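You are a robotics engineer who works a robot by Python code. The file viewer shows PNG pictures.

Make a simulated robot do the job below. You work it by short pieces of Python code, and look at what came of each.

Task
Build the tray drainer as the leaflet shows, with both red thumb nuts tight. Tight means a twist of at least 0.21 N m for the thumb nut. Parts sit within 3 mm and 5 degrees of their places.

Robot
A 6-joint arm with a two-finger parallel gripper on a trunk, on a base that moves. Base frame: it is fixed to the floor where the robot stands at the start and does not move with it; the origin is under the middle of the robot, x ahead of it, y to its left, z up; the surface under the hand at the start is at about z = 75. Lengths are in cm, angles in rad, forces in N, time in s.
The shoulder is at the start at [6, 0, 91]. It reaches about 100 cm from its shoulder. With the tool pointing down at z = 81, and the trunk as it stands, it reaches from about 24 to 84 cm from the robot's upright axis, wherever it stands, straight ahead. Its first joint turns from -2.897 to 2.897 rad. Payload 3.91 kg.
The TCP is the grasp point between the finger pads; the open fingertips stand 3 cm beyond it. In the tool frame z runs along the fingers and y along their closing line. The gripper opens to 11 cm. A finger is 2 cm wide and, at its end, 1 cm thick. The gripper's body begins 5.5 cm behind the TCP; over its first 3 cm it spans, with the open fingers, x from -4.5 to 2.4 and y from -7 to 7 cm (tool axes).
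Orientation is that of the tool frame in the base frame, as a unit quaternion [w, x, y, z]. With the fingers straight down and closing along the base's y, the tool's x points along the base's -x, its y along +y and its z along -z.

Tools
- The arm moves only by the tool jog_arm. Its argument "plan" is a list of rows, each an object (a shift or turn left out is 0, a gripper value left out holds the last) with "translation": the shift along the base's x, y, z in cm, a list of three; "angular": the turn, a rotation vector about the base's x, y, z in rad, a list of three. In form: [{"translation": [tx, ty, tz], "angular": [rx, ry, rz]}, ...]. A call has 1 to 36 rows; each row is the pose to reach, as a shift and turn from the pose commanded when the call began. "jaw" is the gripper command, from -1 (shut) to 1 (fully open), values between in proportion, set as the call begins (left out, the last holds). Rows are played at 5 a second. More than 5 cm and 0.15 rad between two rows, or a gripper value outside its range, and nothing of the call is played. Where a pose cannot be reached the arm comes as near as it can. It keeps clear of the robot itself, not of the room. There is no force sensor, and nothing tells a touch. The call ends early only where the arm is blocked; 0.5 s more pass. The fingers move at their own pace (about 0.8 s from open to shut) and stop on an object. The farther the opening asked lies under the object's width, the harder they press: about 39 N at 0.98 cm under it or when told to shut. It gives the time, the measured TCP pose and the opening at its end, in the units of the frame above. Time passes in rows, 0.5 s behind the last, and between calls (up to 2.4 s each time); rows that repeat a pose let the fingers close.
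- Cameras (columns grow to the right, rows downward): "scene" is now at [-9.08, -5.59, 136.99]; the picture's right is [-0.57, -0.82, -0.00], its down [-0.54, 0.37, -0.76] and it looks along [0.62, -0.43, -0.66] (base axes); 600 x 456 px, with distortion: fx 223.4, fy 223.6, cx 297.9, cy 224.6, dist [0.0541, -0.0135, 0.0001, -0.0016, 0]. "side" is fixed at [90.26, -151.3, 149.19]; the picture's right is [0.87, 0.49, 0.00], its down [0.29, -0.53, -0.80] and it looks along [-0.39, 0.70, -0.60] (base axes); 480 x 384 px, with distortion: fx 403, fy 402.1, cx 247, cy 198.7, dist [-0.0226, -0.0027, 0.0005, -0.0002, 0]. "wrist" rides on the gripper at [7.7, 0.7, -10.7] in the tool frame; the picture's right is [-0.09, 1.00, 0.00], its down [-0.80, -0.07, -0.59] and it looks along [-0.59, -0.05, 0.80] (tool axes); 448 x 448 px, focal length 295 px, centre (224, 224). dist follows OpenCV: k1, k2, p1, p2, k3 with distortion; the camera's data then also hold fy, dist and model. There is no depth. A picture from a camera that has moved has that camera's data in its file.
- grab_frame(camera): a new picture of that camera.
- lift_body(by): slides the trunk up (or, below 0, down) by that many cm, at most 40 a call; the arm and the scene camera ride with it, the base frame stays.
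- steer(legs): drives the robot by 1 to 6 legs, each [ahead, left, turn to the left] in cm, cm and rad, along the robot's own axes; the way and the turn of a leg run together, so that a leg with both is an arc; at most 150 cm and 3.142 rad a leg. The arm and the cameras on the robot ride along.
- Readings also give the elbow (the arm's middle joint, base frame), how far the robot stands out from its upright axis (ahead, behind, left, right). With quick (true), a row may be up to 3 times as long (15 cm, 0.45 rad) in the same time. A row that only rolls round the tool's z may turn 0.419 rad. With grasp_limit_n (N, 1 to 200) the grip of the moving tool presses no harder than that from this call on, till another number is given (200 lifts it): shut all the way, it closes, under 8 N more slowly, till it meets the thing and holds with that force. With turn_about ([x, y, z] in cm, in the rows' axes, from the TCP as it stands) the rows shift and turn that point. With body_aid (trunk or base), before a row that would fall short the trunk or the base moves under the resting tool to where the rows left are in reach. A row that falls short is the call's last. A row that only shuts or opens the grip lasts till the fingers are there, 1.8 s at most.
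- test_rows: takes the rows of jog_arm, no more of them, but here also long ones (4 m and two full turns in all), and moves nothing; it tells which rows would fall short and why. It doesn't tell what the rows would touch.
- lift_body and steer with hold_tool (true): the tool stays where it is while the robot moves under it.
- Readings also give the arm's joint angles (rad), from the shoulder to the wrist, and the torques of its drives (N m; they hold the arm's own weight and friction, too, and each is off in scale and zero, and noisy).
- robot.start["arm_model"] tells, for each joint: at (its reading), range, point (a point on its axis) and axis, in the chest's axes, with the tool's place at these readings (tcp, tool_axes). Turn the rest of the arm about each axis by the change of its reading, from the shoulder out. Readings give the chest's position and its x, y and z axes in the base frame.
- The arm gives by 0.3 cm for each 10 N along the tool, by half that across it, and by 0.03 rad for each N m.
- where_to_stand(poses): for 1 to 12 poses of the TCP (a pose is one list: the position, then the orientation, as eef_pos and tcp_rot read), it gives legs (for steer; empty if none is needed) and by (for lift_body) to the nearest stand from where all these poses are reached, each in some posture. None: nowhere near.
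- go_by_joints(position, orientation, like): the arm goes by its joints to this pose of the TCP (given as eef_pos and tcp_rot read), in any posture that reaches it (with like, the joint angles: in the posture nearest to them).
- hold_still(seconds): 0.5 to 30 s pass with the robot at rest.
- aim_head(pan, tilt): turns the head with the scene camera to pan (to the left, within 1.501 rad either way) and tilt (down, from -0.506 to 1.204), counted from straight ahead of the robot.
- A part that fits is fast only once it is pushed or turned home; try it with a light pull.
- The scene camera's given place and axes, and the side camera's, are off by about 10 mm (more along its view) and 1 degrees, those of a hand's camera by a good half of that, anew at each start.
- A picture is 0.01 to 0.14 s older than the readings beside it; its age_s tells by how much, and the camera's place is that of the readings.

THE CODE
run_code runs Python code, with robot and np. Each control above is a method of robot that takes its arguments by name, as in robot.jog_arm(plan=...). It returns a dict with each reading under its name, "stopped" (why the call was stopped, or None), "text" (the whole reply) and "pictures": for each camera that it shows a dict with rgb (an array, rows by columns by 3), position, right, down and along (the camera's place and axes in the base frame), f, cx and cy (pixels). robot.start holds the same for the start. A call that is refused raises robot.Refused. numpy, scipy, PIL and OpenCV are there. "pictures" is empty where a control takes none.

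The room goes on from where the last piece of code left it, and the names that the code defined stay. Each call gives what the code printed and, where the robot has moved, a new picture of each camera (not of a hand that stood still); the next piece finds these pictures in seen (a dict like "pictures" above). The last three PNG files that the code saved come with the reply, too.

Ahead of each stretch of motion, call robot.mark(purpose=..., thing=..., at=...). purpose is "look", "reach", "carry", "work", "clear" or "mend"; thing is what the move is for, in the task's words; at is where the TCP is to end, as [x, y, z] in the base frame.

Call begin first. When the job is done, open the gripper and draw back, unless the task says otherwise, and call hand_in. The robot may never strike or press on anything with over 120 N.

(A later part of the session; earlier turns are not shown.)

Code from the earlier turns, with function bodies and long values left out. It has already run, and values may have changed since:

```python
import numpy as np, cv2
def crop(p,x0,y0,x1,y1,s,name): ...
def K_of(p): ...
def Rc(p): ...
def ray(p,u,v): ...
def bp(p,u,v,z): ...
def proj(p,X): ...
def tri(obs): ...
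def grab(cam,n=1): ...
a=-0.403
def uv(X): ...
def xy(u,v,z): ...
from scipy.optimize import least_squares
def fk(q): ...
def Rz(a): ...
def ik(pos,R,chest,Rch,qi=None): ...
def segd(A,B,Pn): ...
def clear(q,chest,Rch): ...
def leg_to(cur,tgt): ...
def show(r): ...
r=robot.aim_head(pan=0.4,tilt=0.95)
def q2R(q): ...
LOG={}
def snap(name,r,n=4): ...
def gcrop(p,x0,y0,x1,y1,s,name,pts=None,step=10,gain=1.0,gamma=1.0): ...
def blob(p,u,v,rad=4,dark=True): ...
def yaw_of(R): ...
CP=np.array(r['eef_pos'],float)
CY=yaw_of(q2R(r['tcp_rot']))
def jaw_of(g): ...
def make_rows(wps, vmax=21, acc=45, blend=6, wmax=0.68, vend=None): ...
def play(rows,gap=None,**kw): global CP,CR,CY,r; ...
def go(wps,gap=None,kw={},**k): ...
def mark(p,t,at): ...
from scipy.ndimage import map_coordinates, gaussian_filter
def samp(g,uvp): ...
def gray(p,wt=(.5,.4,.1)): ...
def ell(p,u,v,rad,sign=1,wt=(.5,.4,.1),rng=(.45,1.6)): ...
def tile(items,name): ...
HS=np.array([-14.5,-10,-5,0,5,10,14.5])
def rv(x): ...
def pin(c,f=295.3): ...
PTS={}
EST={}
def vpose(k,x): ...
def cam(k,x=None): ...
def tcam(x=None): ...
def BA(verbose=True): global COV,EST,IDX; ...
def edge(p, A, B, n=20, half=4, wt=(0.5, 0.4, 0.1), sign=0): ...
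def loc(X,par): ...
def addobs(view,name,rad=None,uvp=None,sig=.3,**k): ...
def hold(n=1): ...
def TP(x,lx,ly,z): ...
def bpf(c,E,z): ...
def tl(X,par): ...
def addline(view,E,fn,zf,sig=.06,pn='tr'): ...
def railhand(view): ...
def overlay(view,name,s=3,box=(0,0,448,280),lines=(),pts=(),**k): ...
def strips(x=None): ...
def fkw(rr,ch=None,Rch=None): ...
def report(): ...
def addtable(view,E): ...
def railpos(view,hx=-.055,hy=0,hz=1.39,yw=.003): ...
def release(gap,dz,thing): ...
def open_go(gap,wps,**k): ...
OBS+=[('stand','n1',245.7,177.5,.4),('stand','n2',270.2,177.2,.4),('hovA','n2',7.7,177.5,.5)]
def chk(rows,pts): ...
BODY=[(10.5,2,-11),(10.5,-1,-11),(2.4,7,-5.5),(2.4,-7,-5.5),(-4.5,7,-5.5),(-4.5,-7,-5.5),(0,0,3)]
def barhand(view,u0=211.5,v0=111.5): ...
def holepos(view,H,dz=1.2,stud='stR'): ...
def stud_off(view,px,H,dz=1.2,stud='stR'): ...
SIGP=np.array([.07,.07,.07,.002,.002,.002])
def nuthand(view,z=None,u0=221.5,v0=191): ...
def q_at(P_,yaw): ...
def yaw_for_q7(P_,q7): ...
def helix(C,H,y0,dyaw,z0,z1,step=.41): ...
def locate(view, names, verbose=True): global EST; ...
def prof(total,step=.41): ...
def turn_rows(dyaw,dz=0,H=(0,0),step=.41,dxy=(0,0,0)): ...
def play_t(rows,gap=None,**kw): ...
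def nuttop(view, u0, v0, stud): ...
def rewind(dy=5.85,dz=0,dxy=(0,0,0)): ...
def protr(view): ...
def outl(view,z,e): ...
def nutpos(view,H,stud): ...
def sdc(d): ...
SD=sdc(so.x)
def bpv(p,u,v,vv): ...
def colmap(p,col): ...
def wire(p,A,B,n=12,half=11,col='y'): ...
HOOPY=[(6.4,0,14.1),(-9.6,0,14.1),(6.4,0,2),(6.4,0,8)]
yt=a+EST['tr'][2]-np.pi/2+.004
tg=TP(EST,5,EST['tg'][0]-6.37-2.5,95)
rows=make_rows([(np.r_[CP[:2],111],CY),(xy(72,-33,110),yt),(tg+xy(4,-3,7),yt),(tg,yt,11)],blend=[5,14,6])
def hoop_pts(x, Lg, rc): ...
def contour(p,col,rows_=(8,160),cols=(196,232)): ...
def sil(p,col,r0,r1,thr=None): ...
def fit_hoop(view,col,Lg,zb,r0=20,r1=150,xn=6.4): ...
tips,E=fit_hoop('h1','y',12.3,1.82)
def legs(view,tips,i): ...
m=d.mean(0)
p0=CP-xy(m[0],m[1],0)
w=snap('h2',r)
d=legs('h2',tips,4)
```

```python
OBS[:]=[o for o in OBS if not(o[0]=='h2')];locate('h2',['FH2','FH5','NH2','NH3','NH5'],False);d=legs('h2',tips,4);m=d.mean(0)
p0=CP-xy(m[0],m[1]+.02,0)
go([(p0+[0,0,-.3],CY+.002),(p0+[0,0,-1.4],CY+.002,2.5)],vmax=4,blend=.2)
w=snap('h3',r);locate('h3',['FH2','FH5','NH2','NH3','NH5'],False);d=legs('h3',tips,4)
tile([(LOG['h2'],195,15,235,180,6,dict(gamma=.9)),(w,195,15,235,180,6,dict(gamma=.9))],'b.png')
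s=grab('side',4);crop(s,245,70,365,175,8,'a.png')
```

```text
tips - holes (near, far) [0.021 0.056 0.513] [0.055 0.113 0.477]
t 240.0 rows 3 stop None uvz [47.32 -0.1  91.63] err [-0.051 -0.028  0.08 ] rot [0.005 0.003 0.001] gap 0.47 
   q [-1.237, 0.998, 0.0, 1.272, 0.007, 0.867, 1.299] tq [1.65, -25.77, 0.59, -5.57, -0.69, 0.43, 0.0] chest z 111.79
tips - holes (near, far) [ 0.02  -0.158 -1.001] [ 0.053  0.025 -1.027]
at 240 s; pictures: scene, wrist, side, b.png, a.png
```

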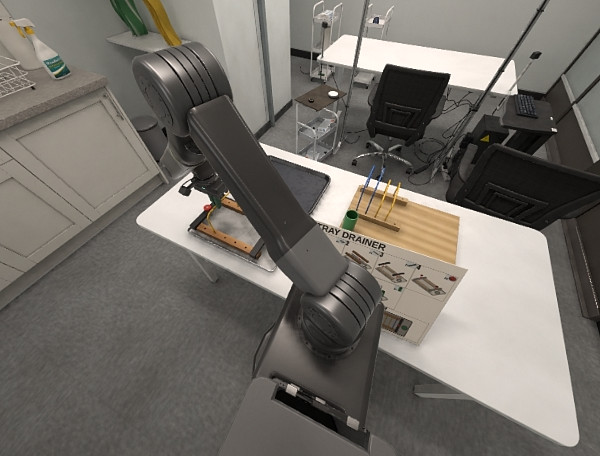

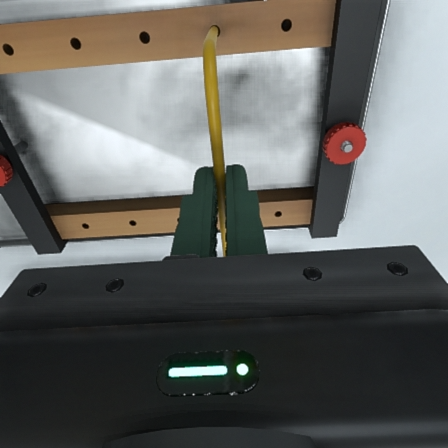

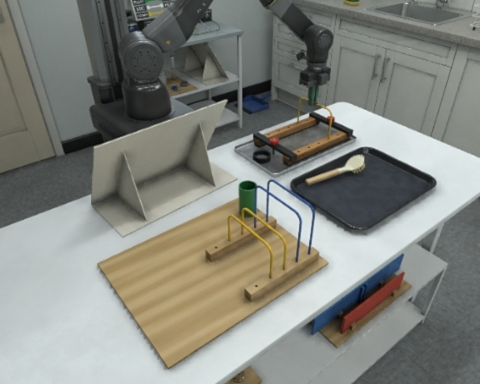

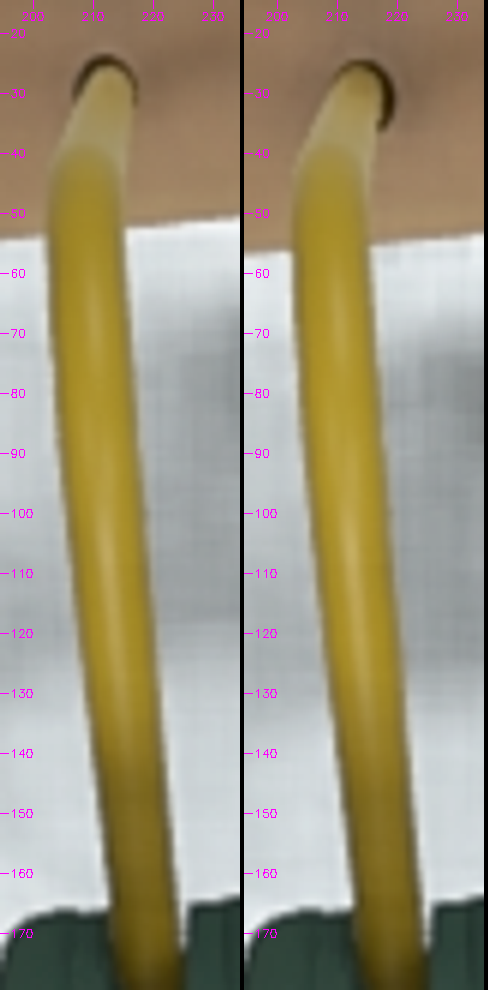

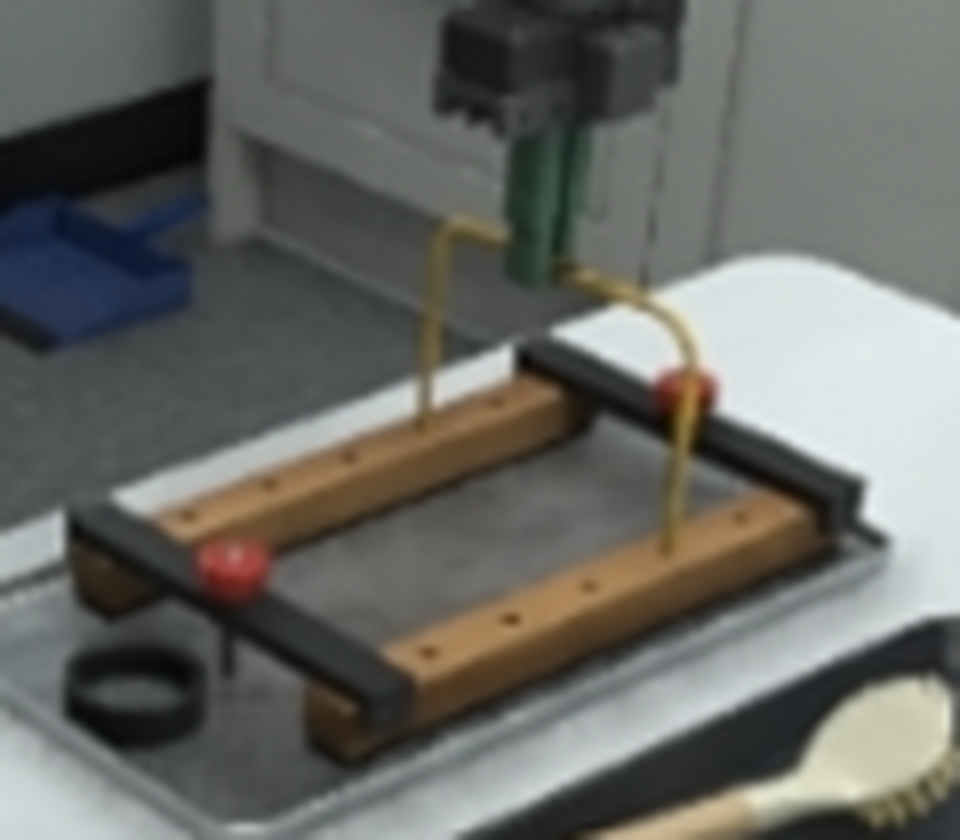

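```python
mark('work','yellow hoop',np.r_[CP[:2],90.2])
go([(np.r_[(CP+xy(-.02,.07,0))[:2],89.6],CY-.002)],vmax=3.5)
w=snap('h4',r);locate('h4',['FH2','FH5','NH2','NH3','NH5'],False);d=legs('h4',tips,4)
def barline(view,col='y'):
    L,R_=wire(LOG[view],(210.3,80),(216.5,145),8,col=col);print(view,'bar width px',np.linalg.norm(L-R_,axis=1).mean().round(2),'centre',((L+R_)/2).mean(0))
for k in ('h2','h3','h4'): barline(k)
tile([(LOG['h3'],195,15,235,180,6,dict(gamma=.9)),(w,195,15,235,180,6,dict(gamma=.9))],'b.png')
```

```text
t 241.2 rows 4 stop None uvz [47.345  0.302 90.22 ] err [-0.007  0.304  0.62 ] rot [0.006 0.001 0.003] gap 0.47 
   q [-1.237, 1.028, 0.0, 1.264, 0.005, 0.846, 1.3] tq [0.39, -21.12, 0.53, -3.86, -0.31, 0.34, 0.01] chest z 111.89
tips - holes (near, far) [ 0.073  0.064 -2.475] [ 0.107  0.244 -2.481]
h2 bar width px 11.45 centre [213.288 112.511]
h3 bar width px 11.49 centre [213.369 112.503]
h4 bar width px 11.56 centre [213.431 112.497]
at 241 s; pictures: scene, wrist, side, b.png
```

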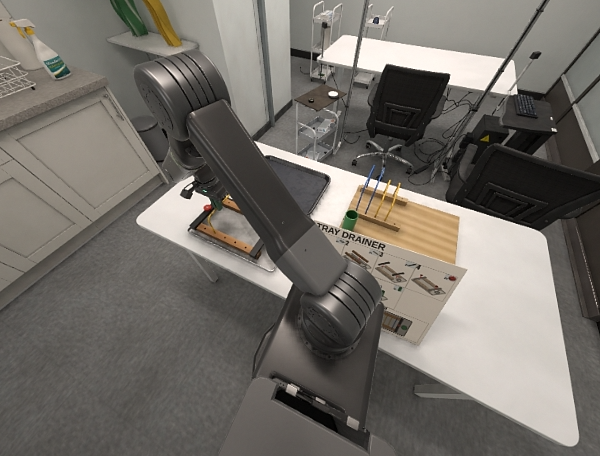

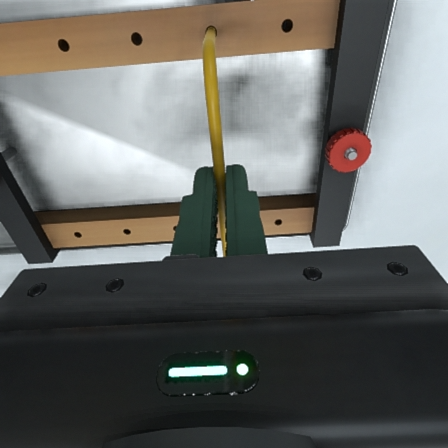

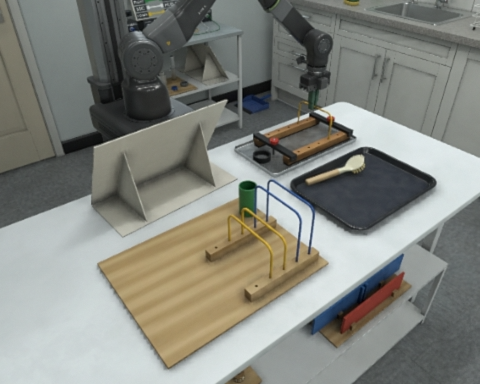

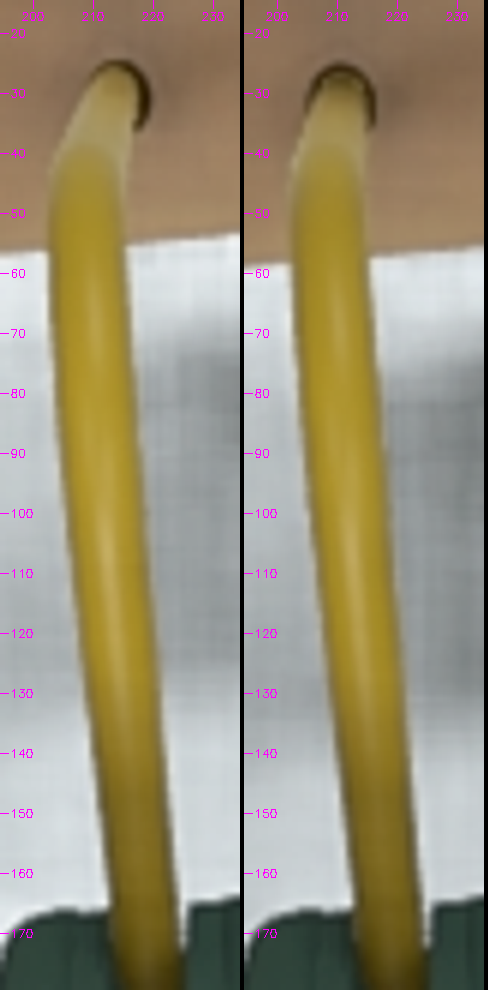

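```python
play(np.array([np.r_[CP[:2]+xy(0,-.05,0)[:2],90.45,CY]]))
w=snap('h5',r);locate('h5',['FH2','FH5','NH2','NH3','NH5'],False);d=legs('h5',tips,4);barline('h5')
```

```text
t 241.9 rows 1 stop None uvz [47.414  0.038 90.51 ] err [0.063 0.09  0.06 ] rot [0.005 0.003 0.003] gap 0.47 
   q [-1.237, 1.018, 0.0, 1.269, 0.007, 0.853, 1.297] tq [1.1, -26.3, 0.58, -5.86, -0.83, 0.48, 0.04] chest z 111.86
tips - holes (near, far) [ 0.071 -0.141 -2.063] [ 0.104  0.05  -2.098]
h5 bar width px 11.54 centre [213.406 112.499]
at 242 s; pictures: scene, wrist, side
```

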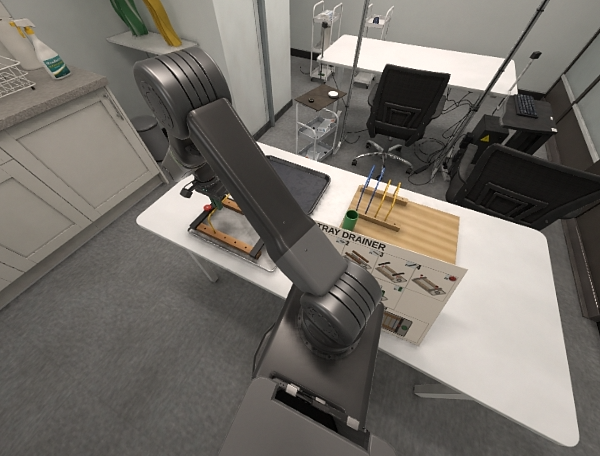

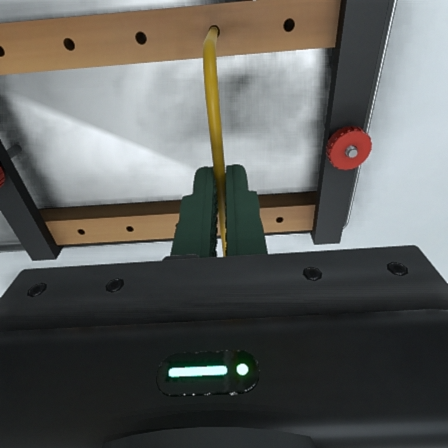

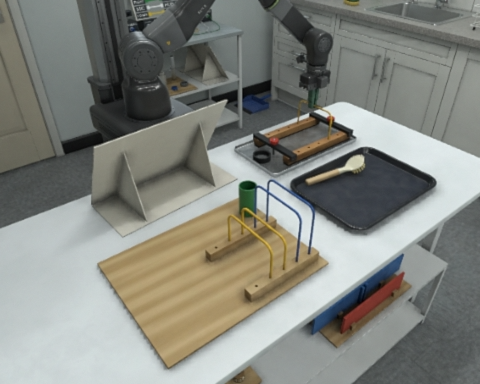

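```python
go([(np.r_[(CP+xy(-.04,0,0))[:2],89.2],CY-.004)],vmax=3.5)
w=snap('h6',r);locate('h6',['FH2','FH5','NH2','NH3','NH5'],False);d=legs('h6',tips,4);barline('h6')
```

```text
t 242.8 rows 3 stop None uvz [47.318  0.084 90.13 ] err [0.007 0.136 0.93 ] rot [ 0.008 -0.002  0.002] gap 0.47 
   q [-1.237, 1.028, 0.0, 1.267, 0.007, 0.84, 1.304] tq [-0.22, -16.35, 0.56, -0.9, 0.45, 0.46, 0.19] chest z 111.91
tips - holes (near, far) [ 0.066  0.022 -2.509] [ 0.1    0.14  -2.491]
h6 bar width px 11.62 centre [212.989 112.539]
at 243 s; pictures: scene, wrist, side
```

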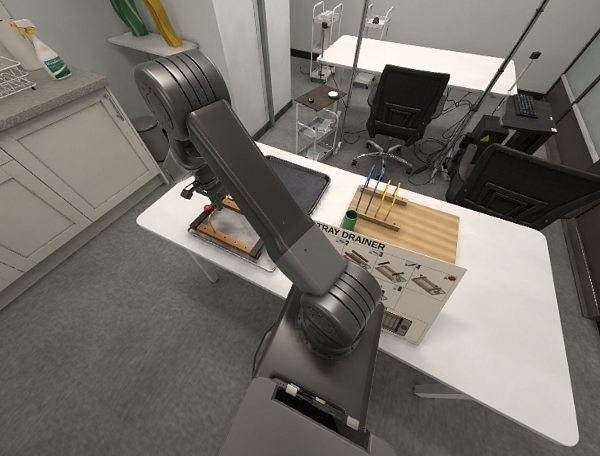

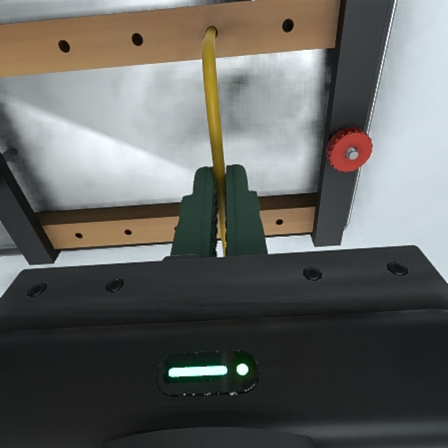

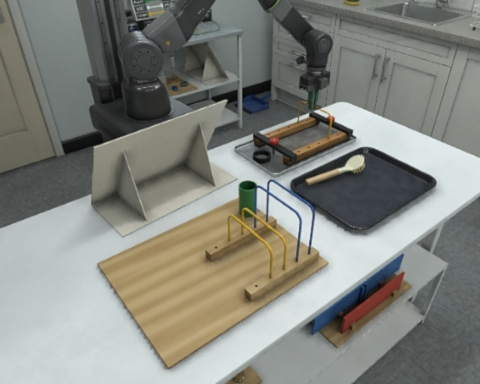

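```python
mark('clear','yellow hoop',CP+[0,0,10])
play(np.array([np.r_[CP[:2],89.95,CY]]))
play(hold(1),gap=2.2)
w=snap('h7',r);locate('h7',['FH2','NH2','NH3','NH5'],False)
def lean(view,z,i,A_=(211,85),B_=(217,150),col='y',half=13):
    c=cam(view);L,R_=wire(LOG[view],A_,B_,8,col=col,half=half);M=(bpf(c,L,z)+bpf(c,R_,z))/2;T=tl(M,EST['tr']);print(view,'top bar along-tray offset',(T[:,0]-HS[i]).round(2),'at y',T[[0,-1],1])
lean('h7',88.32,4)
gcrop(w,150,0,300,270,4,'b.png',gamma=.9)
```

```text
t 243.5 rows 1 stop None uvz [47.414  0.038 90.17 ] err [0.103 0.09  0.22 ] rot [0.006 0.001 0.   ] gap 0.47 
   q [-1.237, 1.023, 0.0, 1.272, 0.005, 0.841, 1.306] tq [1.67, -25.38, 0.63, -4.54, -0.51, 0.41, 0.15] chest z 111.85
t 244.2 rows 1 stop None uvz [47.256 -0.051 90.04 ] err [-0.055  0.001  0.09 ] rot [0.004 0.001 0.   ] gap 2.16 
   q [-1.237, 1.025, 0.0, 1.274, 0.005, 0.84, 1.306] tq [0.93, -26.52, 0.51, -5.54, -0.7, 0.45, 0.09] chest z 111.8
h7 top bar along-tray offset [-0.28 -0.28 -0.29 -0.29 -0.29 -0.29 -0.29 -0.29] at y [6.767 3.912]
at 244 s; pictures: scene, wrist, side, b.png
```

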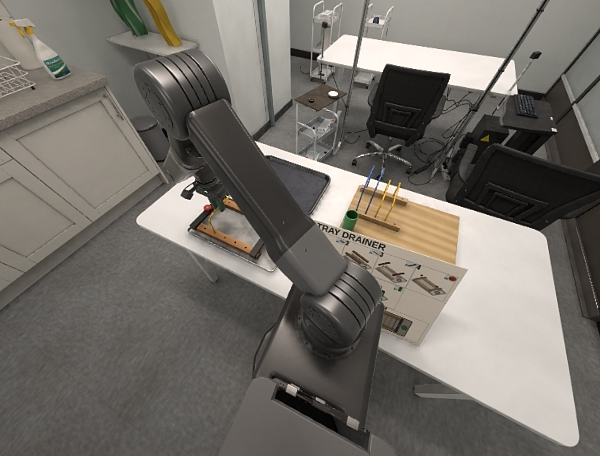

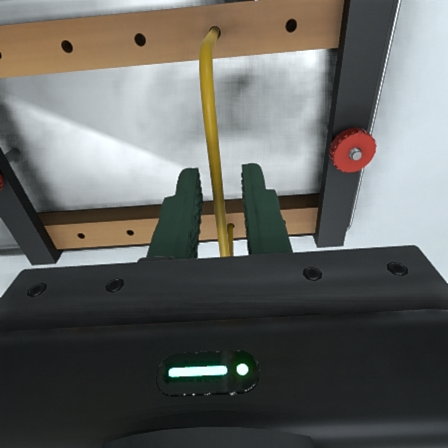

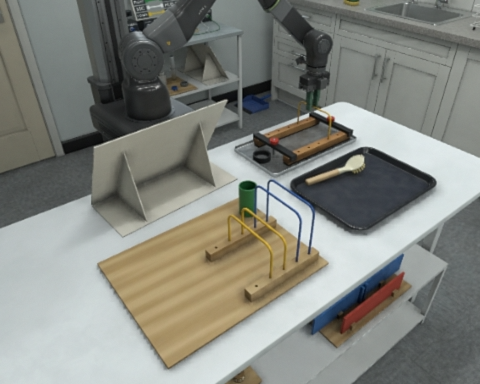

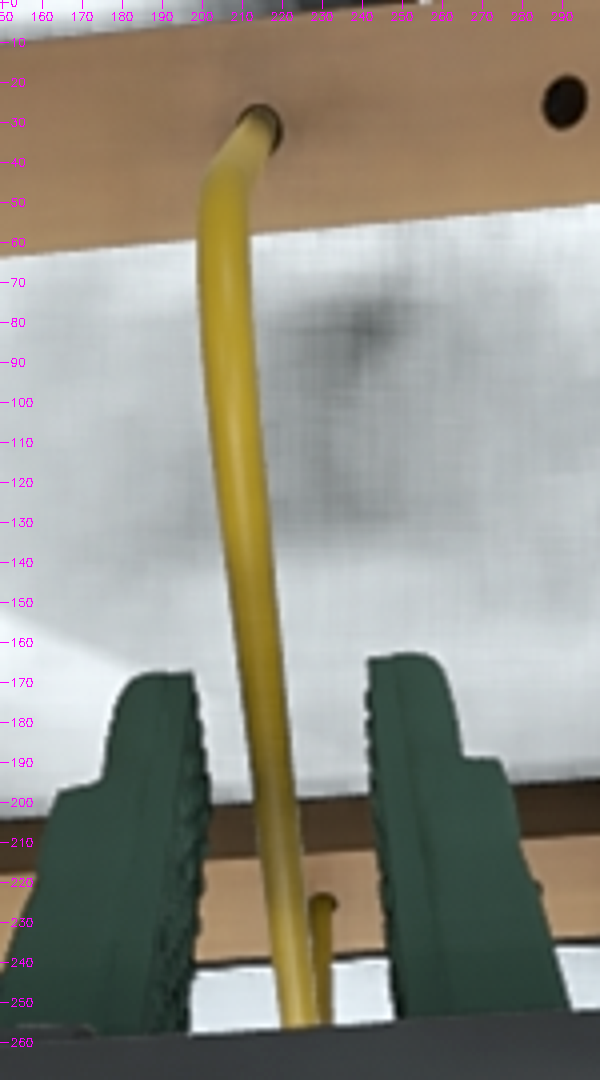

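```python
w=snap('h8',r,8);locate('h8',['FH2','NH2','NH3','NH5'],False);lean('h8',88.32,4)
c=cam('h8')
tile([(w,200,18,228,46,20,dict(gamma=.8,step=5,pts=proj(c,PTS['NH4'](EST)))),(w,216,212,244,240,20,dict(gamma=.8,step=5,pts=proj(c,PTS['FH4'](EST))))],'b.png')
t,R=vpose('h8',EST);print('tcp in tray',tl(t,EST['tr']),'cmd',tl(CP,EST['tr']))
for k in ('h2','h3','h4','h5','h6'):
    t,R=vpose(k,EST);print(k,'tcp',tl(t,EST['tr'])[0],'bar',tl(t+R@[0,0,1.82],EST['tr'])[0],'cmd',tl(LOG[k]['cp'],EST['tr'])[0])
```

```text
h8 top bar along-tray offset [-0.28 -0.28 -0.29 -0.29 -0.29 -0.29 -0.29 -0.29] at y [6.767 3.912]
tcp in tray [[4.879 1.546]] cmd [[4.875 1.598]]
h2 tcp [5.117 1.527] bar [5.122 1.537] cmd [4.959 1.5  ]
h3 tcp [4.934 1.538] bar [4.941 1.547] cmd [4.855 1.538]
h4 tcp [5.148 1.503] bar [5.156 1.509] cmd [4.925 1.558]
h5 tcp [4.973 1.48 ] bar [4.978 1.489] cmd [4.875 1.558]
h6 tcp [5.035 1.53 ] bar [5.049 1.533] cmd [4.875 1.598]
at 244 s; pictures: b.png
```

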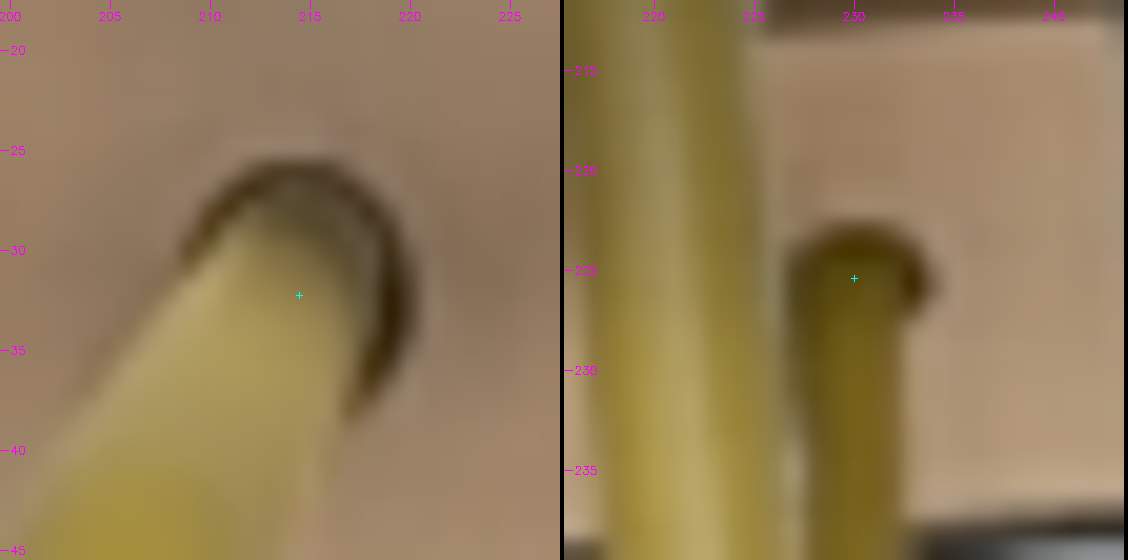

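```python
mark('mend','yellow hoop',CP+xy(0,.11,0))
play(np.array([np.r_[CP+xy(0,.11,0),CY]]*3),gap=.62)
w=snap('h9',r);locate('h9',['FH2','NH2','NH3','NH5'],False);lean('h9',88.32,4,(210.3,80),(216.5,145),half=11)
t,R=vpose('h9',EST);print('tcp in tray',tl(t,EST['tr']),'cmd',tl(CP,EST['tr']))
gcrop(w,150,0,300,270,4,'b.png',gamma=.9)
```

```text
t 244.9 rows 3 stop None uvz [47.351  0.185 90.19 ] err [0.04  0.127 0.24 ] rot [0.004 0.001 0.   ] gap 0.55 
   q [-1.239, 1.028, 0.0, 1.269, 0.005, 0.845, 1.307] tq [0.88, -26.25, 0.6, -5.55, -0.72, 0.48, 0.08] chest z 111.8
h9 top bar along-tray offset [0.08 0.07 0.07 0.06 0.06 0.07 0.06 0.06] at y [6.992 4.191]
tcp in tray [[5.046 1.58 ]] cmd [[4.985 1.598]]
at 245 s; pictures: scene, wrist, side, b.png
```

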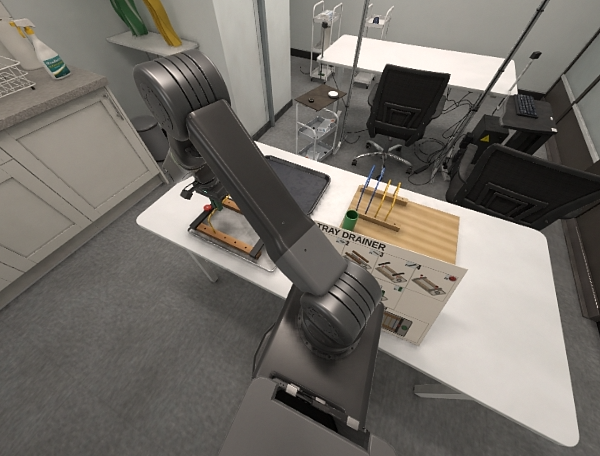

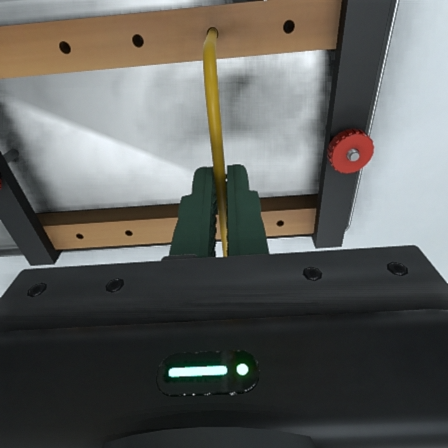

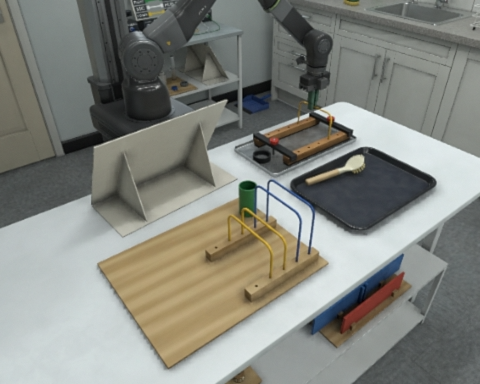

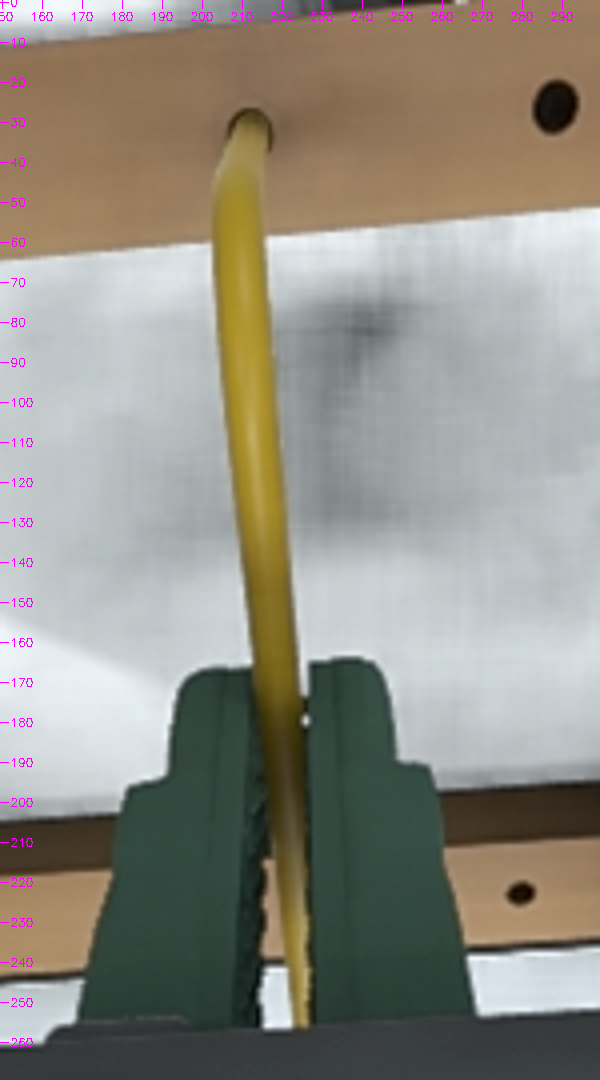

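```python
mark('clear','yellow hoop',CP+[0,0,10])
play(hold(1),gap=2.2)
w=snap('h10',r);locate('h10',['FH2','NH2','NH3','NH5'],False);lean('h10',88.32,4,(211,85),(217,150),half=14)
gcrop(w,150,0,300,270,4,'b.png',gamma=.9)
```

```text
t 245.7 rows 1 stop None uvz [47.338  0.19  90.13 ] err [0.027 0.132 0.18 ] rot [0.001 0.004 0.   ] gap 2.15 
   q [-1.237, 1.028, 0.0, 1.265, 0.005, 0.846, 1.306] tq [0.86, -26.61, 0.57, -5.31, -0.74, 0.35, 0.09] chest z 111.8
h10 top bar along-tray offset [0.27 0.28 0.29 0.29 0.18 0.41 0.42 0.42] at y [6.724 3.873]
at 246 s; pictures: scene, wrist, side, b.png
```

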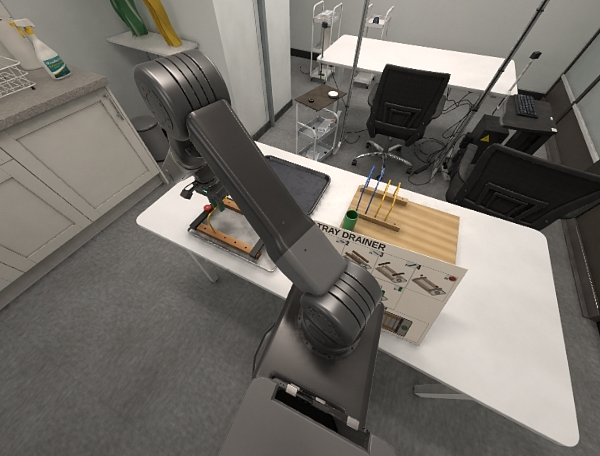

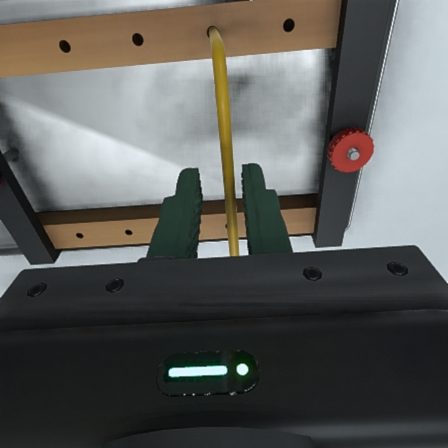

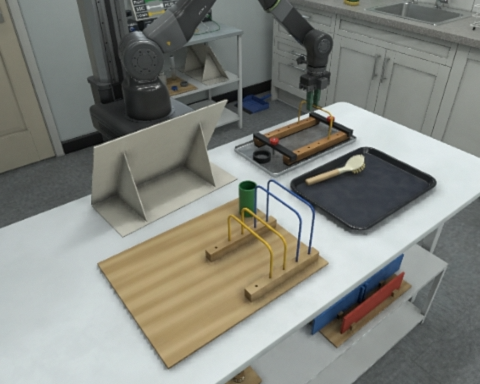

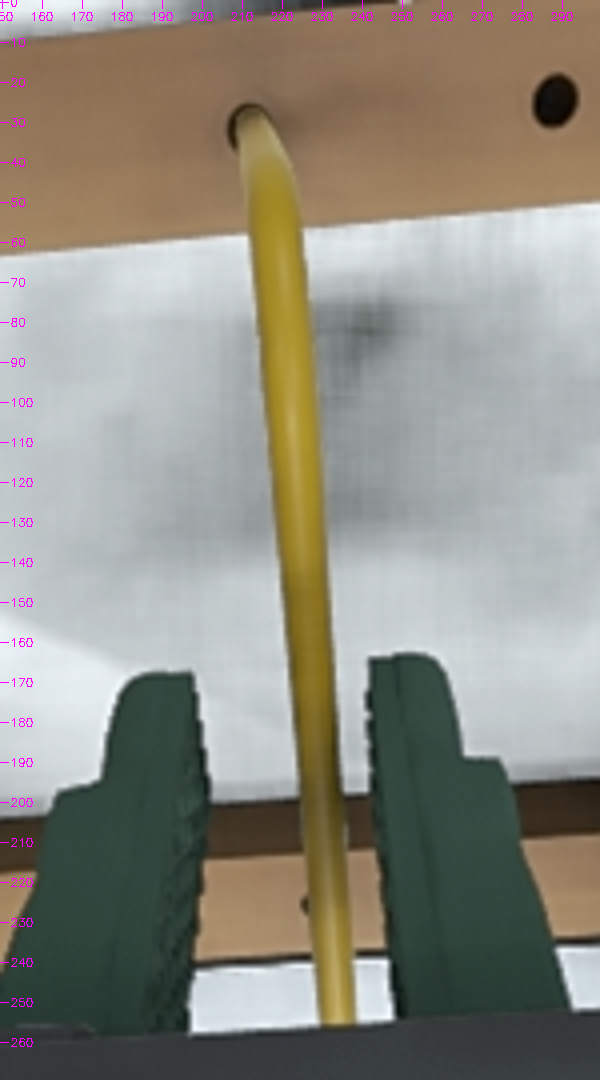

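```python
lean('h10',88.32,4,(220.5,85),(226.5,150),half=12)
mark('mend','yellow hoop',CP+xy(0,-1.05,0))
play(np.array([np.r_[CP+xy(0,-x,0),CY] for x in (.45,.8,1.05)]))
w=snap('h11',r);locate('h11',['NH2','NH3','NH5'],False)
c=cam('h11');pp=proj(c,[TP(EST,4.7,6.5,88.32),TP(EST,4.7,4,88.32)]);lean('h11',88.32,4,pp[0],pp[1],half=13)
t,R=vpose('h11',EST);print('tcp in tray',tl(t,EST['tr']))
gcrop(w,150,0,300,270,4,'b.png',gamma=.9)
```

```text
h10 top bar along-tray offset [0.54 0.54 0.54 0.54 0.54 0.54 0.54 0.54] at y [6.692 3.832]
t 246.9 rows 3 stop None uvz [47.274 -1.087 90.16 ] err [-0.037 -0.095  0.21 ] rot [ 0.001  0.004 -0.001] gap 2.15 
   q [-1.234, 1.011, 0.0, 1.306, 0.005, 0.824, 1.302] tq [0.62, -26.4, 0.52, -5.05, -0.72, 0.3, 0.1] chest z 111.8
h11 top bar along-tray offset [-0.29 -0.29 -0.29 -0.29 -0.29 -0.29 -0.29 -0.29] at y [6.5 4. ]
tcp in tray [[3.925 1.584]]
at 247 s; pictures: scene, wrist, side, b.png
```

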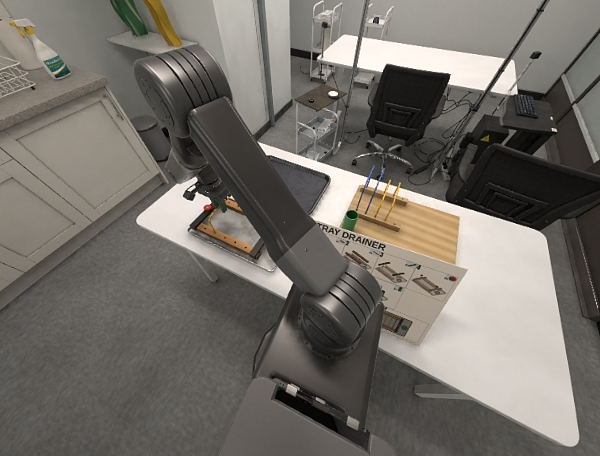

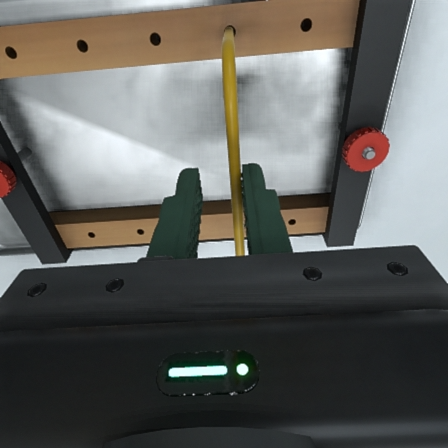

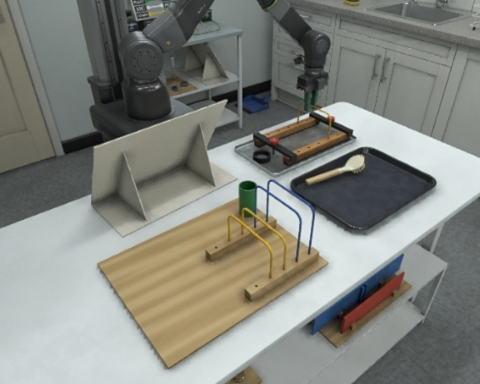

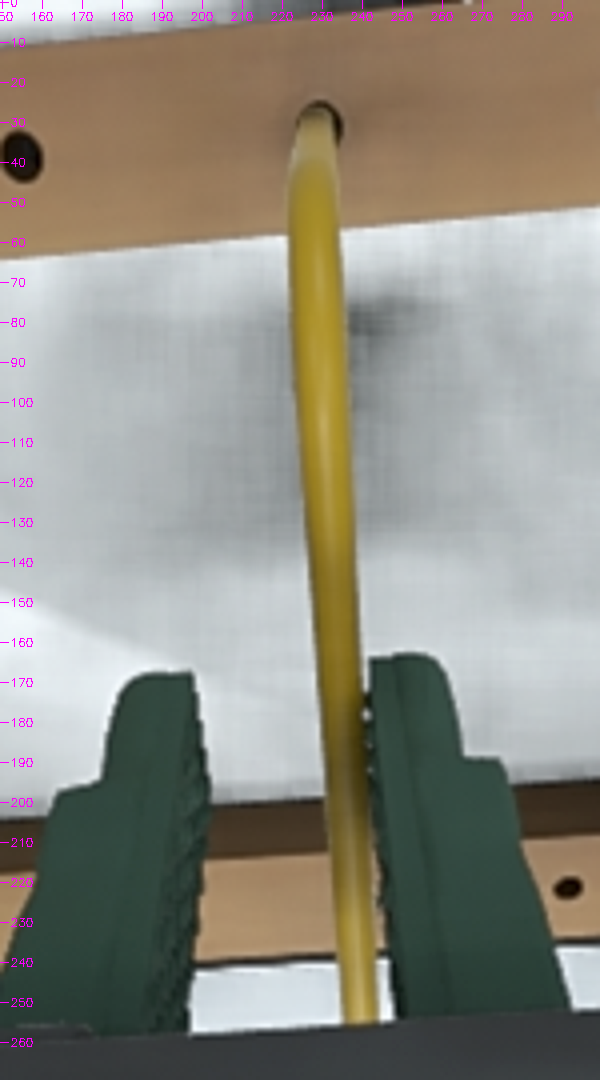

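```python
HC=[-64.67+4.17*i for i in range(5)];yh=a+.010
def reach_hoop(i,z,name,first=None,zc=103):
    gh=xy(85.4,HC[i],z);mark('reach',name,gh)
    wps=([] if first is None else first)+[(np.r_[CP[:2],zc-1.5],CY),(xy(72,-33,zc),yh),(np.r_[gh[:2],zc],yh),(gh+[0,0,3],yh),(gh,yh,8)]
    rows=make_rows(wps,blend=([] if first is None else [.3])+[5,12,5.5,1.5]);print(len(rows),chk(rows,BODY));assert chk(rows,BODY)>6
    return rows
rows=reach_hoop(1,89.9,'yellow hoop',first=[(CP+xy(0,.5,.4),CY,4)]);print([np.round(uv(w_[:3]),1) for w_ in rows])
play(rows,gap=2.2)
w=snap('gy2',r)
def bar_in_hand(view,zb=1.82,col='y'):
    p=LOG[view];cm=colmap(p,col)
    def cen(row):
        pr=gaussian_filter(cm[row-2:row+3,190:250].mean(0),2);return 190+pr.argmax()
    L,R_=wire(p,(cen(95),95),(cen(150),150),8,col=col,half=12);tc=tcam();M=(bpf(tc,L,zb)+bpf(tc,R_,zb))/2;k=np.polyfit(M[:,0],M[:,1],1);print(view,'bar: slope %.4f, y at grasp %.3f, px width %.2f'%(k[0],k[1],np.linalg.norm(L-R_,axis=1).mean()));return k
bar_in_hand('gy1');bar_in_hand('cy1');k=bar_in_hand('gy2')
```

```text
27 16.4
[array([47.3, -0.5, 90.4]), array([47.3, -0.6, 92.2]), array([47.3, -0.7, 95.6]), array([47.6, -1.3, 99.2]), array([ 48.9,  -3.1, 101.2]), array([ 51.3,  -6.1, 101.7]), array([ 53.7,  -9.3, 101.9]), array([ 56.2, -12.5, 102. ]), array([ 58.7, -15.7, 102.2]), array([ 61.2, -18.9, 102.3]), array([ 63.6, -22.1, 102.5]), array([ 66.1, -25.4, 102.6]), array([ 68.4, -28.7, 102.8]), array([ 70.7, -32. , 102.9]), array([ 72.8, -35.5, 102.9]), array([ 74.8, -39. , 103. ]), array([ 76.7, -42.6, 103. ]), array([ 78.5, -46.2, 103. ]), array([ 80.2, -49.9, 103. ]), array([ 82. , -53.5, 103. ]), array([ 83.7, -57.1, 102.9]), array([ 84.9, -59.6, 101.4]), array([ 85.4, -60.5,  98.3]), array([ 85.4, -60.5,  94.6]), array([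 85.4, -60.5,  92.1]), array([ 85.4, -60.5,  90.5]), array([ 85.4, -60.5,  89.9])]
t 252.8 rows 27 stop None uvz [ 85.411 -60.402  90.08 ] err [0.011 0.098 0.18 ] rot [ 0.002  0.002 -0.01 ] gap 2.15 
   q [0.068, 1.045, 0.0, 1.223, 0.002, 0.873, 0.003] tq [0.7, -26.59, 0.5, -5.73, -0.77, 0.49, 0.11] chest z 111.78
gy1 bar: slope -0.0019, y at grasp 0.261, px width 11.84
cy1 bar: slope 0.0058, y at grasp 0.001, px width 11.81
gy2 bar: slope 0.0002, y at grasp 0.032, px width 11.76
at 253 s; pictures: scene, wrist, side
```

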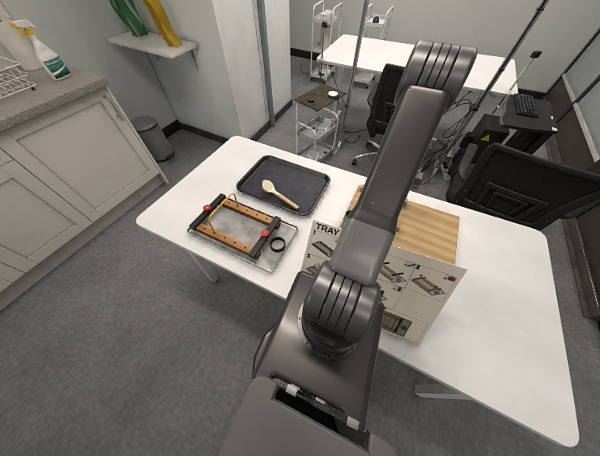

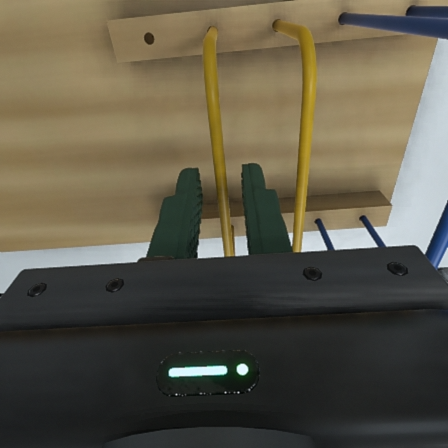

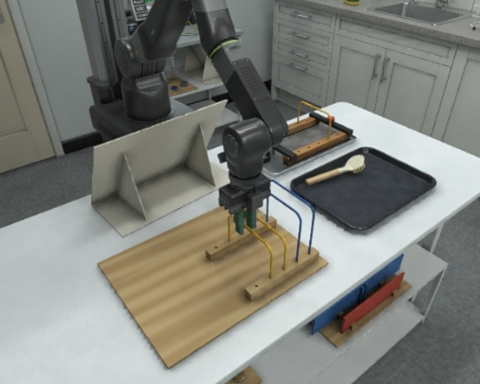

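```python
def carry_hoop(i,name,Lg,tag,zc=110.5):
    mark('carry',name,TP(EST,HS[i],1.6,76.07+1.82+Lg))
    play(hold(1),gap=0);snap(tag+'c',r)
    yt=a+EST['tr'][2]-np.pi/2+.006;ztip=1.82+Lg;HO=[(6.4,0,ztip),(-9.6,0,ztip),(6.4,0,2),(6.4,0,8)]
    tg=TP(EST,HS[i]-.05,EST['tg'][0]-6.37-2.5,80.9+ztip)
    rows=make_rows([(CP+[0,0,3.5],CY,9),(np.r_[CP[:2],zc+.5],CY),(xy(72,-33,zc),yt),(np.r_[(tg+xy(2,0,0))[:2],max(zc-4,tg[2]+11)],yt),(tg,yt,12)],blend=[.5,4.5,14,6]);print(len(rows),chk(rows,BODY+HO))
    assert chk(rows,BODY+HO)>6
    return rows
rows=carry_hoop(3,'yellow hoop',12.3,'i');print([np.round(uv(w_[:3]),1) for w_ in rows])
play(rows);w=snap('i1',r);overlay('i1','a.png',pts=[PTS[s+'H%d'%i](EST) for i in range(7) for s in 'NF'],gamma=.8)
tips,E=fit_hoop('i1','y',12.3,1.82)
```

```text
t 254.4 rows 1 stop None uvz [ 85.453 -60.526  89.97 ] err [ 0.053 -0.026  0.07 ] rot [ 0.003  0.004 -0.004] gap 0.46 
   q [0.066, 1.045, 0.0, 1.229, 0.0, 0.871, 0.002] tq [0.42, -27.37, 0.57, -5.18, -0.7, 0.43, 0.11] chest z 111.78
28 15.9
[array([ 85.4, -60.5,  90.8]), array([ 85.4, -60.5,  92.5]), array([ 85.4, -60.5,  94.9]), array([ 85.4, -60.5,  98.8]), array([ 85.4, -60.5, 102.9]), array([ 85.4, -60.5, 107. ]), array([ 84.9, -59.6, 109.8]), array([ 83.7, -57.1, 110.9]), array([ 81.9, -53.4, 110.9]), array([ 80.1, -49.6, 110.8]), array([ 78.3, -45.9, 110.7]), array([ 76.4, -42.2, 110.6]), array([ 74.5, -38.6, 110.5]), array([ 72.5, -35. , 110.3]), array([ 70.3, -31.4, 110. ]), array([ 68.1, -27.9, 109.7]), array([ 65.8, -24.5, 109.3]), array([ 63.5, -21.1, 108.8]), array([ 61.1, -17.8, 108.3]), array([ 58.6, -14.5, 107.9]), array([ 56.2, -11.1, 107.4]), array([ 53.9,  -8. , 106.7]), array([ 52.1,  -5.9, 104.7]), array([ 51.1,  -5.1, 102.2]), array([50.6, -5. , 99.8]), array([50.2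, -5. , 97.4]), array([49.9, -5. , 95.6]), array([49.8, -5. , 95. ])]
t 260.9 rows 28 stop None uvz [49.857 -4.954 95.07 ] err [0.058 0.023 0.05 ] rot [0.003 0.004 0.003] gap 0.46 
   q [-1.169, 0.885, 0.0, 1.393, 0.007, 0.864, 1.23] tq [1.12, -24.98, 0.5, -5.36, -0.68, 0.31, 0.05] chest z 111.88
i1 n 113 rms 0.14 [ 6.4989  0.0136  1.8286  0.0118 -0.0106  0.0008  2.2317  0.2827] 
 tips [ 6.368 -0.126 14.196 -9.631 -0.138 14.026]
at 261 s; pictures: scene, wrist, side, a.png
```

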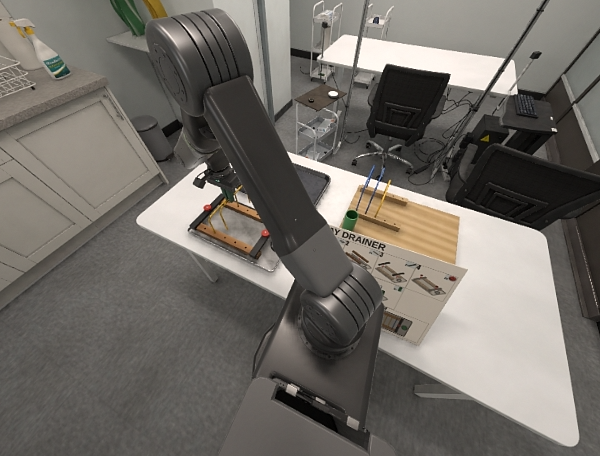

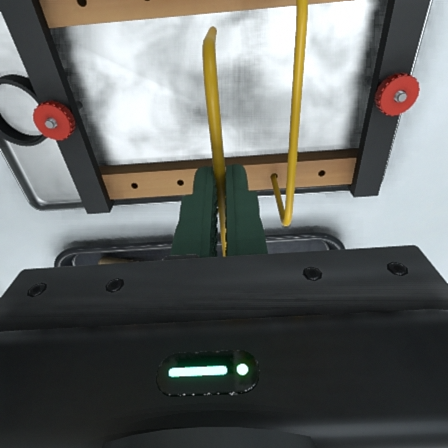

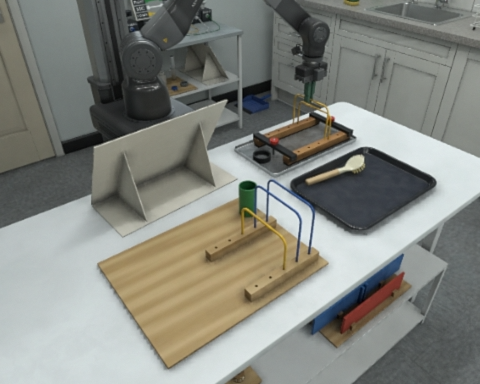

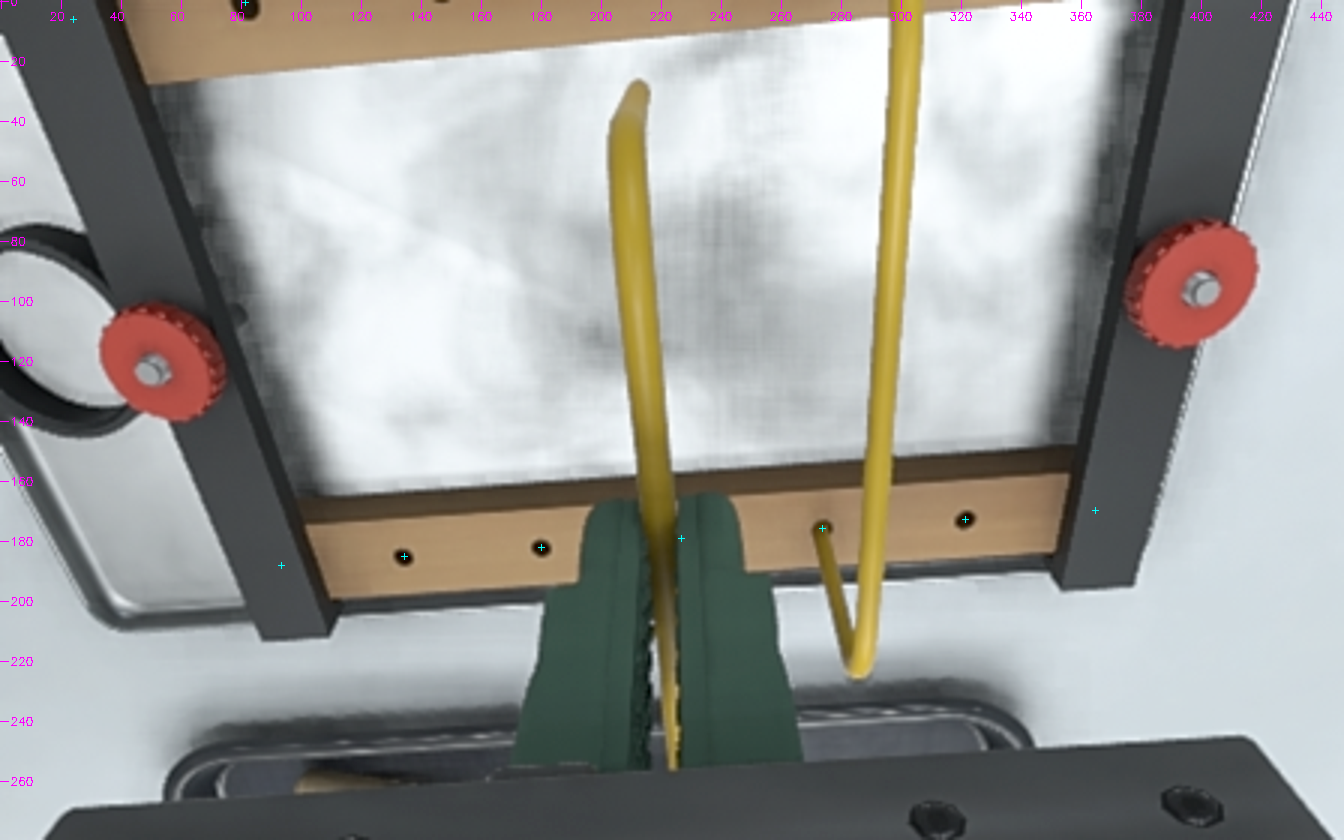

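```python
def locate(view,names,verbose=True):
    c=cam(view);obs=[];OBS[:]=[o for o in OBS if not(o[0]==view and o[1] in names)]
    for n in names:
        X=PTS[n](EST);p=proj(c,X)[0];st=n.startswith('st');rp=(.32 if st else .36)*c['f']/((X-c['position'])@c['along'])
        if st:
            g=gaussian_filter(c['rgb'][...,2].astype(float),1.5);x0,y0=np.round(p).astype(int);sub=g[y0-4:y0+5,x0-4:x0+5];iy,ix=np.unravel_index(sub.argmax(),sub.shape)
            e,ax=ell(c,(x0-4+ix+p[0])/2,(y0-4+iy+p[1])/2,rp,sign=-1,wt=(0,.5,.5),rng=(.6,1.15))
        else: e,ax=ell(c,p[0],p[1],rp)
        sg=.6 if st else .3;obs.append((n,e,sg));OBS.append((view,n,e[0],e[1],sg))
    def f(d):
        x=dict(EST);x['v:'+view]=d;cc=cam(view,x);return np.concatenate([(pin((PTS[n](x)-cc['position'])@Rc(cc),cc['f'])-e)/sg for n,e,sg in obs]+[d/SIGP])
    s=least_squares(f,np.zeros(6),x_scale=SIGP,loss='soft_l1',f_scale=2);EST['v:'+view]=s.x
    if verbose: print('   resid',{n:np.round(s.fun[2*k:2*k+2]*sg,1).tolist() for k,(n,e,sg) in enumerate(obs)},'\n   pose fix',uv(s.x[:3]),s.x[3:]*1000)
def tcp_tray(view):
    t,R=vpose(view,EST);b=tl(t+R@[0,0,1.82],EST['tr'])[0];cm=tl(LOG[view]['cp'],EST['tr'])[0];print(view,'bar in tray',b,'cmd',cm,'yaw err %.4f'%(yaw_of(R)-(a+EST['tr'][2]-np.pi/2)));return b
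locate('i1',['FH1','FH2','FH5','stR','stL']);d=legs('i1',tips,3);tcp_tray('i1')
m=d.mean(0);dy=-(d[1,1]-d[0,1])/16;print('yaw fix',dy)
p0=CP-xy(m[0]+.03,m[1]+.06,0)
go([(p0+[0,0,-1.1],CY+dy),(p0+[0,0,-(m[2]-.45)],CY+dy,4)],vmax=8,blend=.6)
w=snap('i2',r);locate('i2',['FH1','FH5','NH1','NH2','NH5','stR','stL']);d=legs('i2',tips,3);tcp_tray('i2')
gcrop(w,195,15,230,70,12,'b.png',gamma=.9,step=5,pts=proj(cam('i2'),PTS['NH3'](EST)))
```

```text
resid {'FH1': [0.0, 0.1], 'FH2': [0.0, 0.1], 'FH5': [0.0, 0.0], 'stR': [0.2, -0.3], 'stL': [-0.4, -0.5]} 
   pose fix [-0.021  0.005 -0.038] [-0.261 -0.187  0.712]
tips - holes (near, far) [ 2.487 -0.187  2.349] [ 2.521 -0.015  2.455]
i1 bar in tray [-0.02 -0.92] cmd [-0.05  -0.891] yaw err 0.0095
yaw fix -0.010738925526169554
t 262.2 rows 4 stop None uvz [47.365 -4.897 93.15 ] err [0.1   0.039 0.082] rot [-0.002  0.002 -0.003] gap 0.46 
   q [-1.216, 0.904, 0.0, 1.431, 0.003, 0.806, 1.295] tq [1.2, -24.94, 0.53, -5.13, -0.79, 0.32, 0.04] chest z 111.88
   resid {'FH1': [-0.1, 0.0], 'FH5': [0.0, -0.1], 'NH1': [-0.1, 0.2], 'NH2': [0.0, 0.2], 'NH5': [0.3, -0.1], 'stR': [-0.0, -0.7], 'stL': [-0.6, -0.7]} 
   pose fix [-0.048  0.054 -0.014] [0.464 0.635 1.357]
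tips - holes (near, far) [-0.009 -0.024  0.442] [ 0.025 -0.105  0.575]
i2 bar in tray [0.08  1.595] cmd [-0.01   1.644] yaw err -0.0063
at 262 s; pictures: scene, wrist, side, b.png
```

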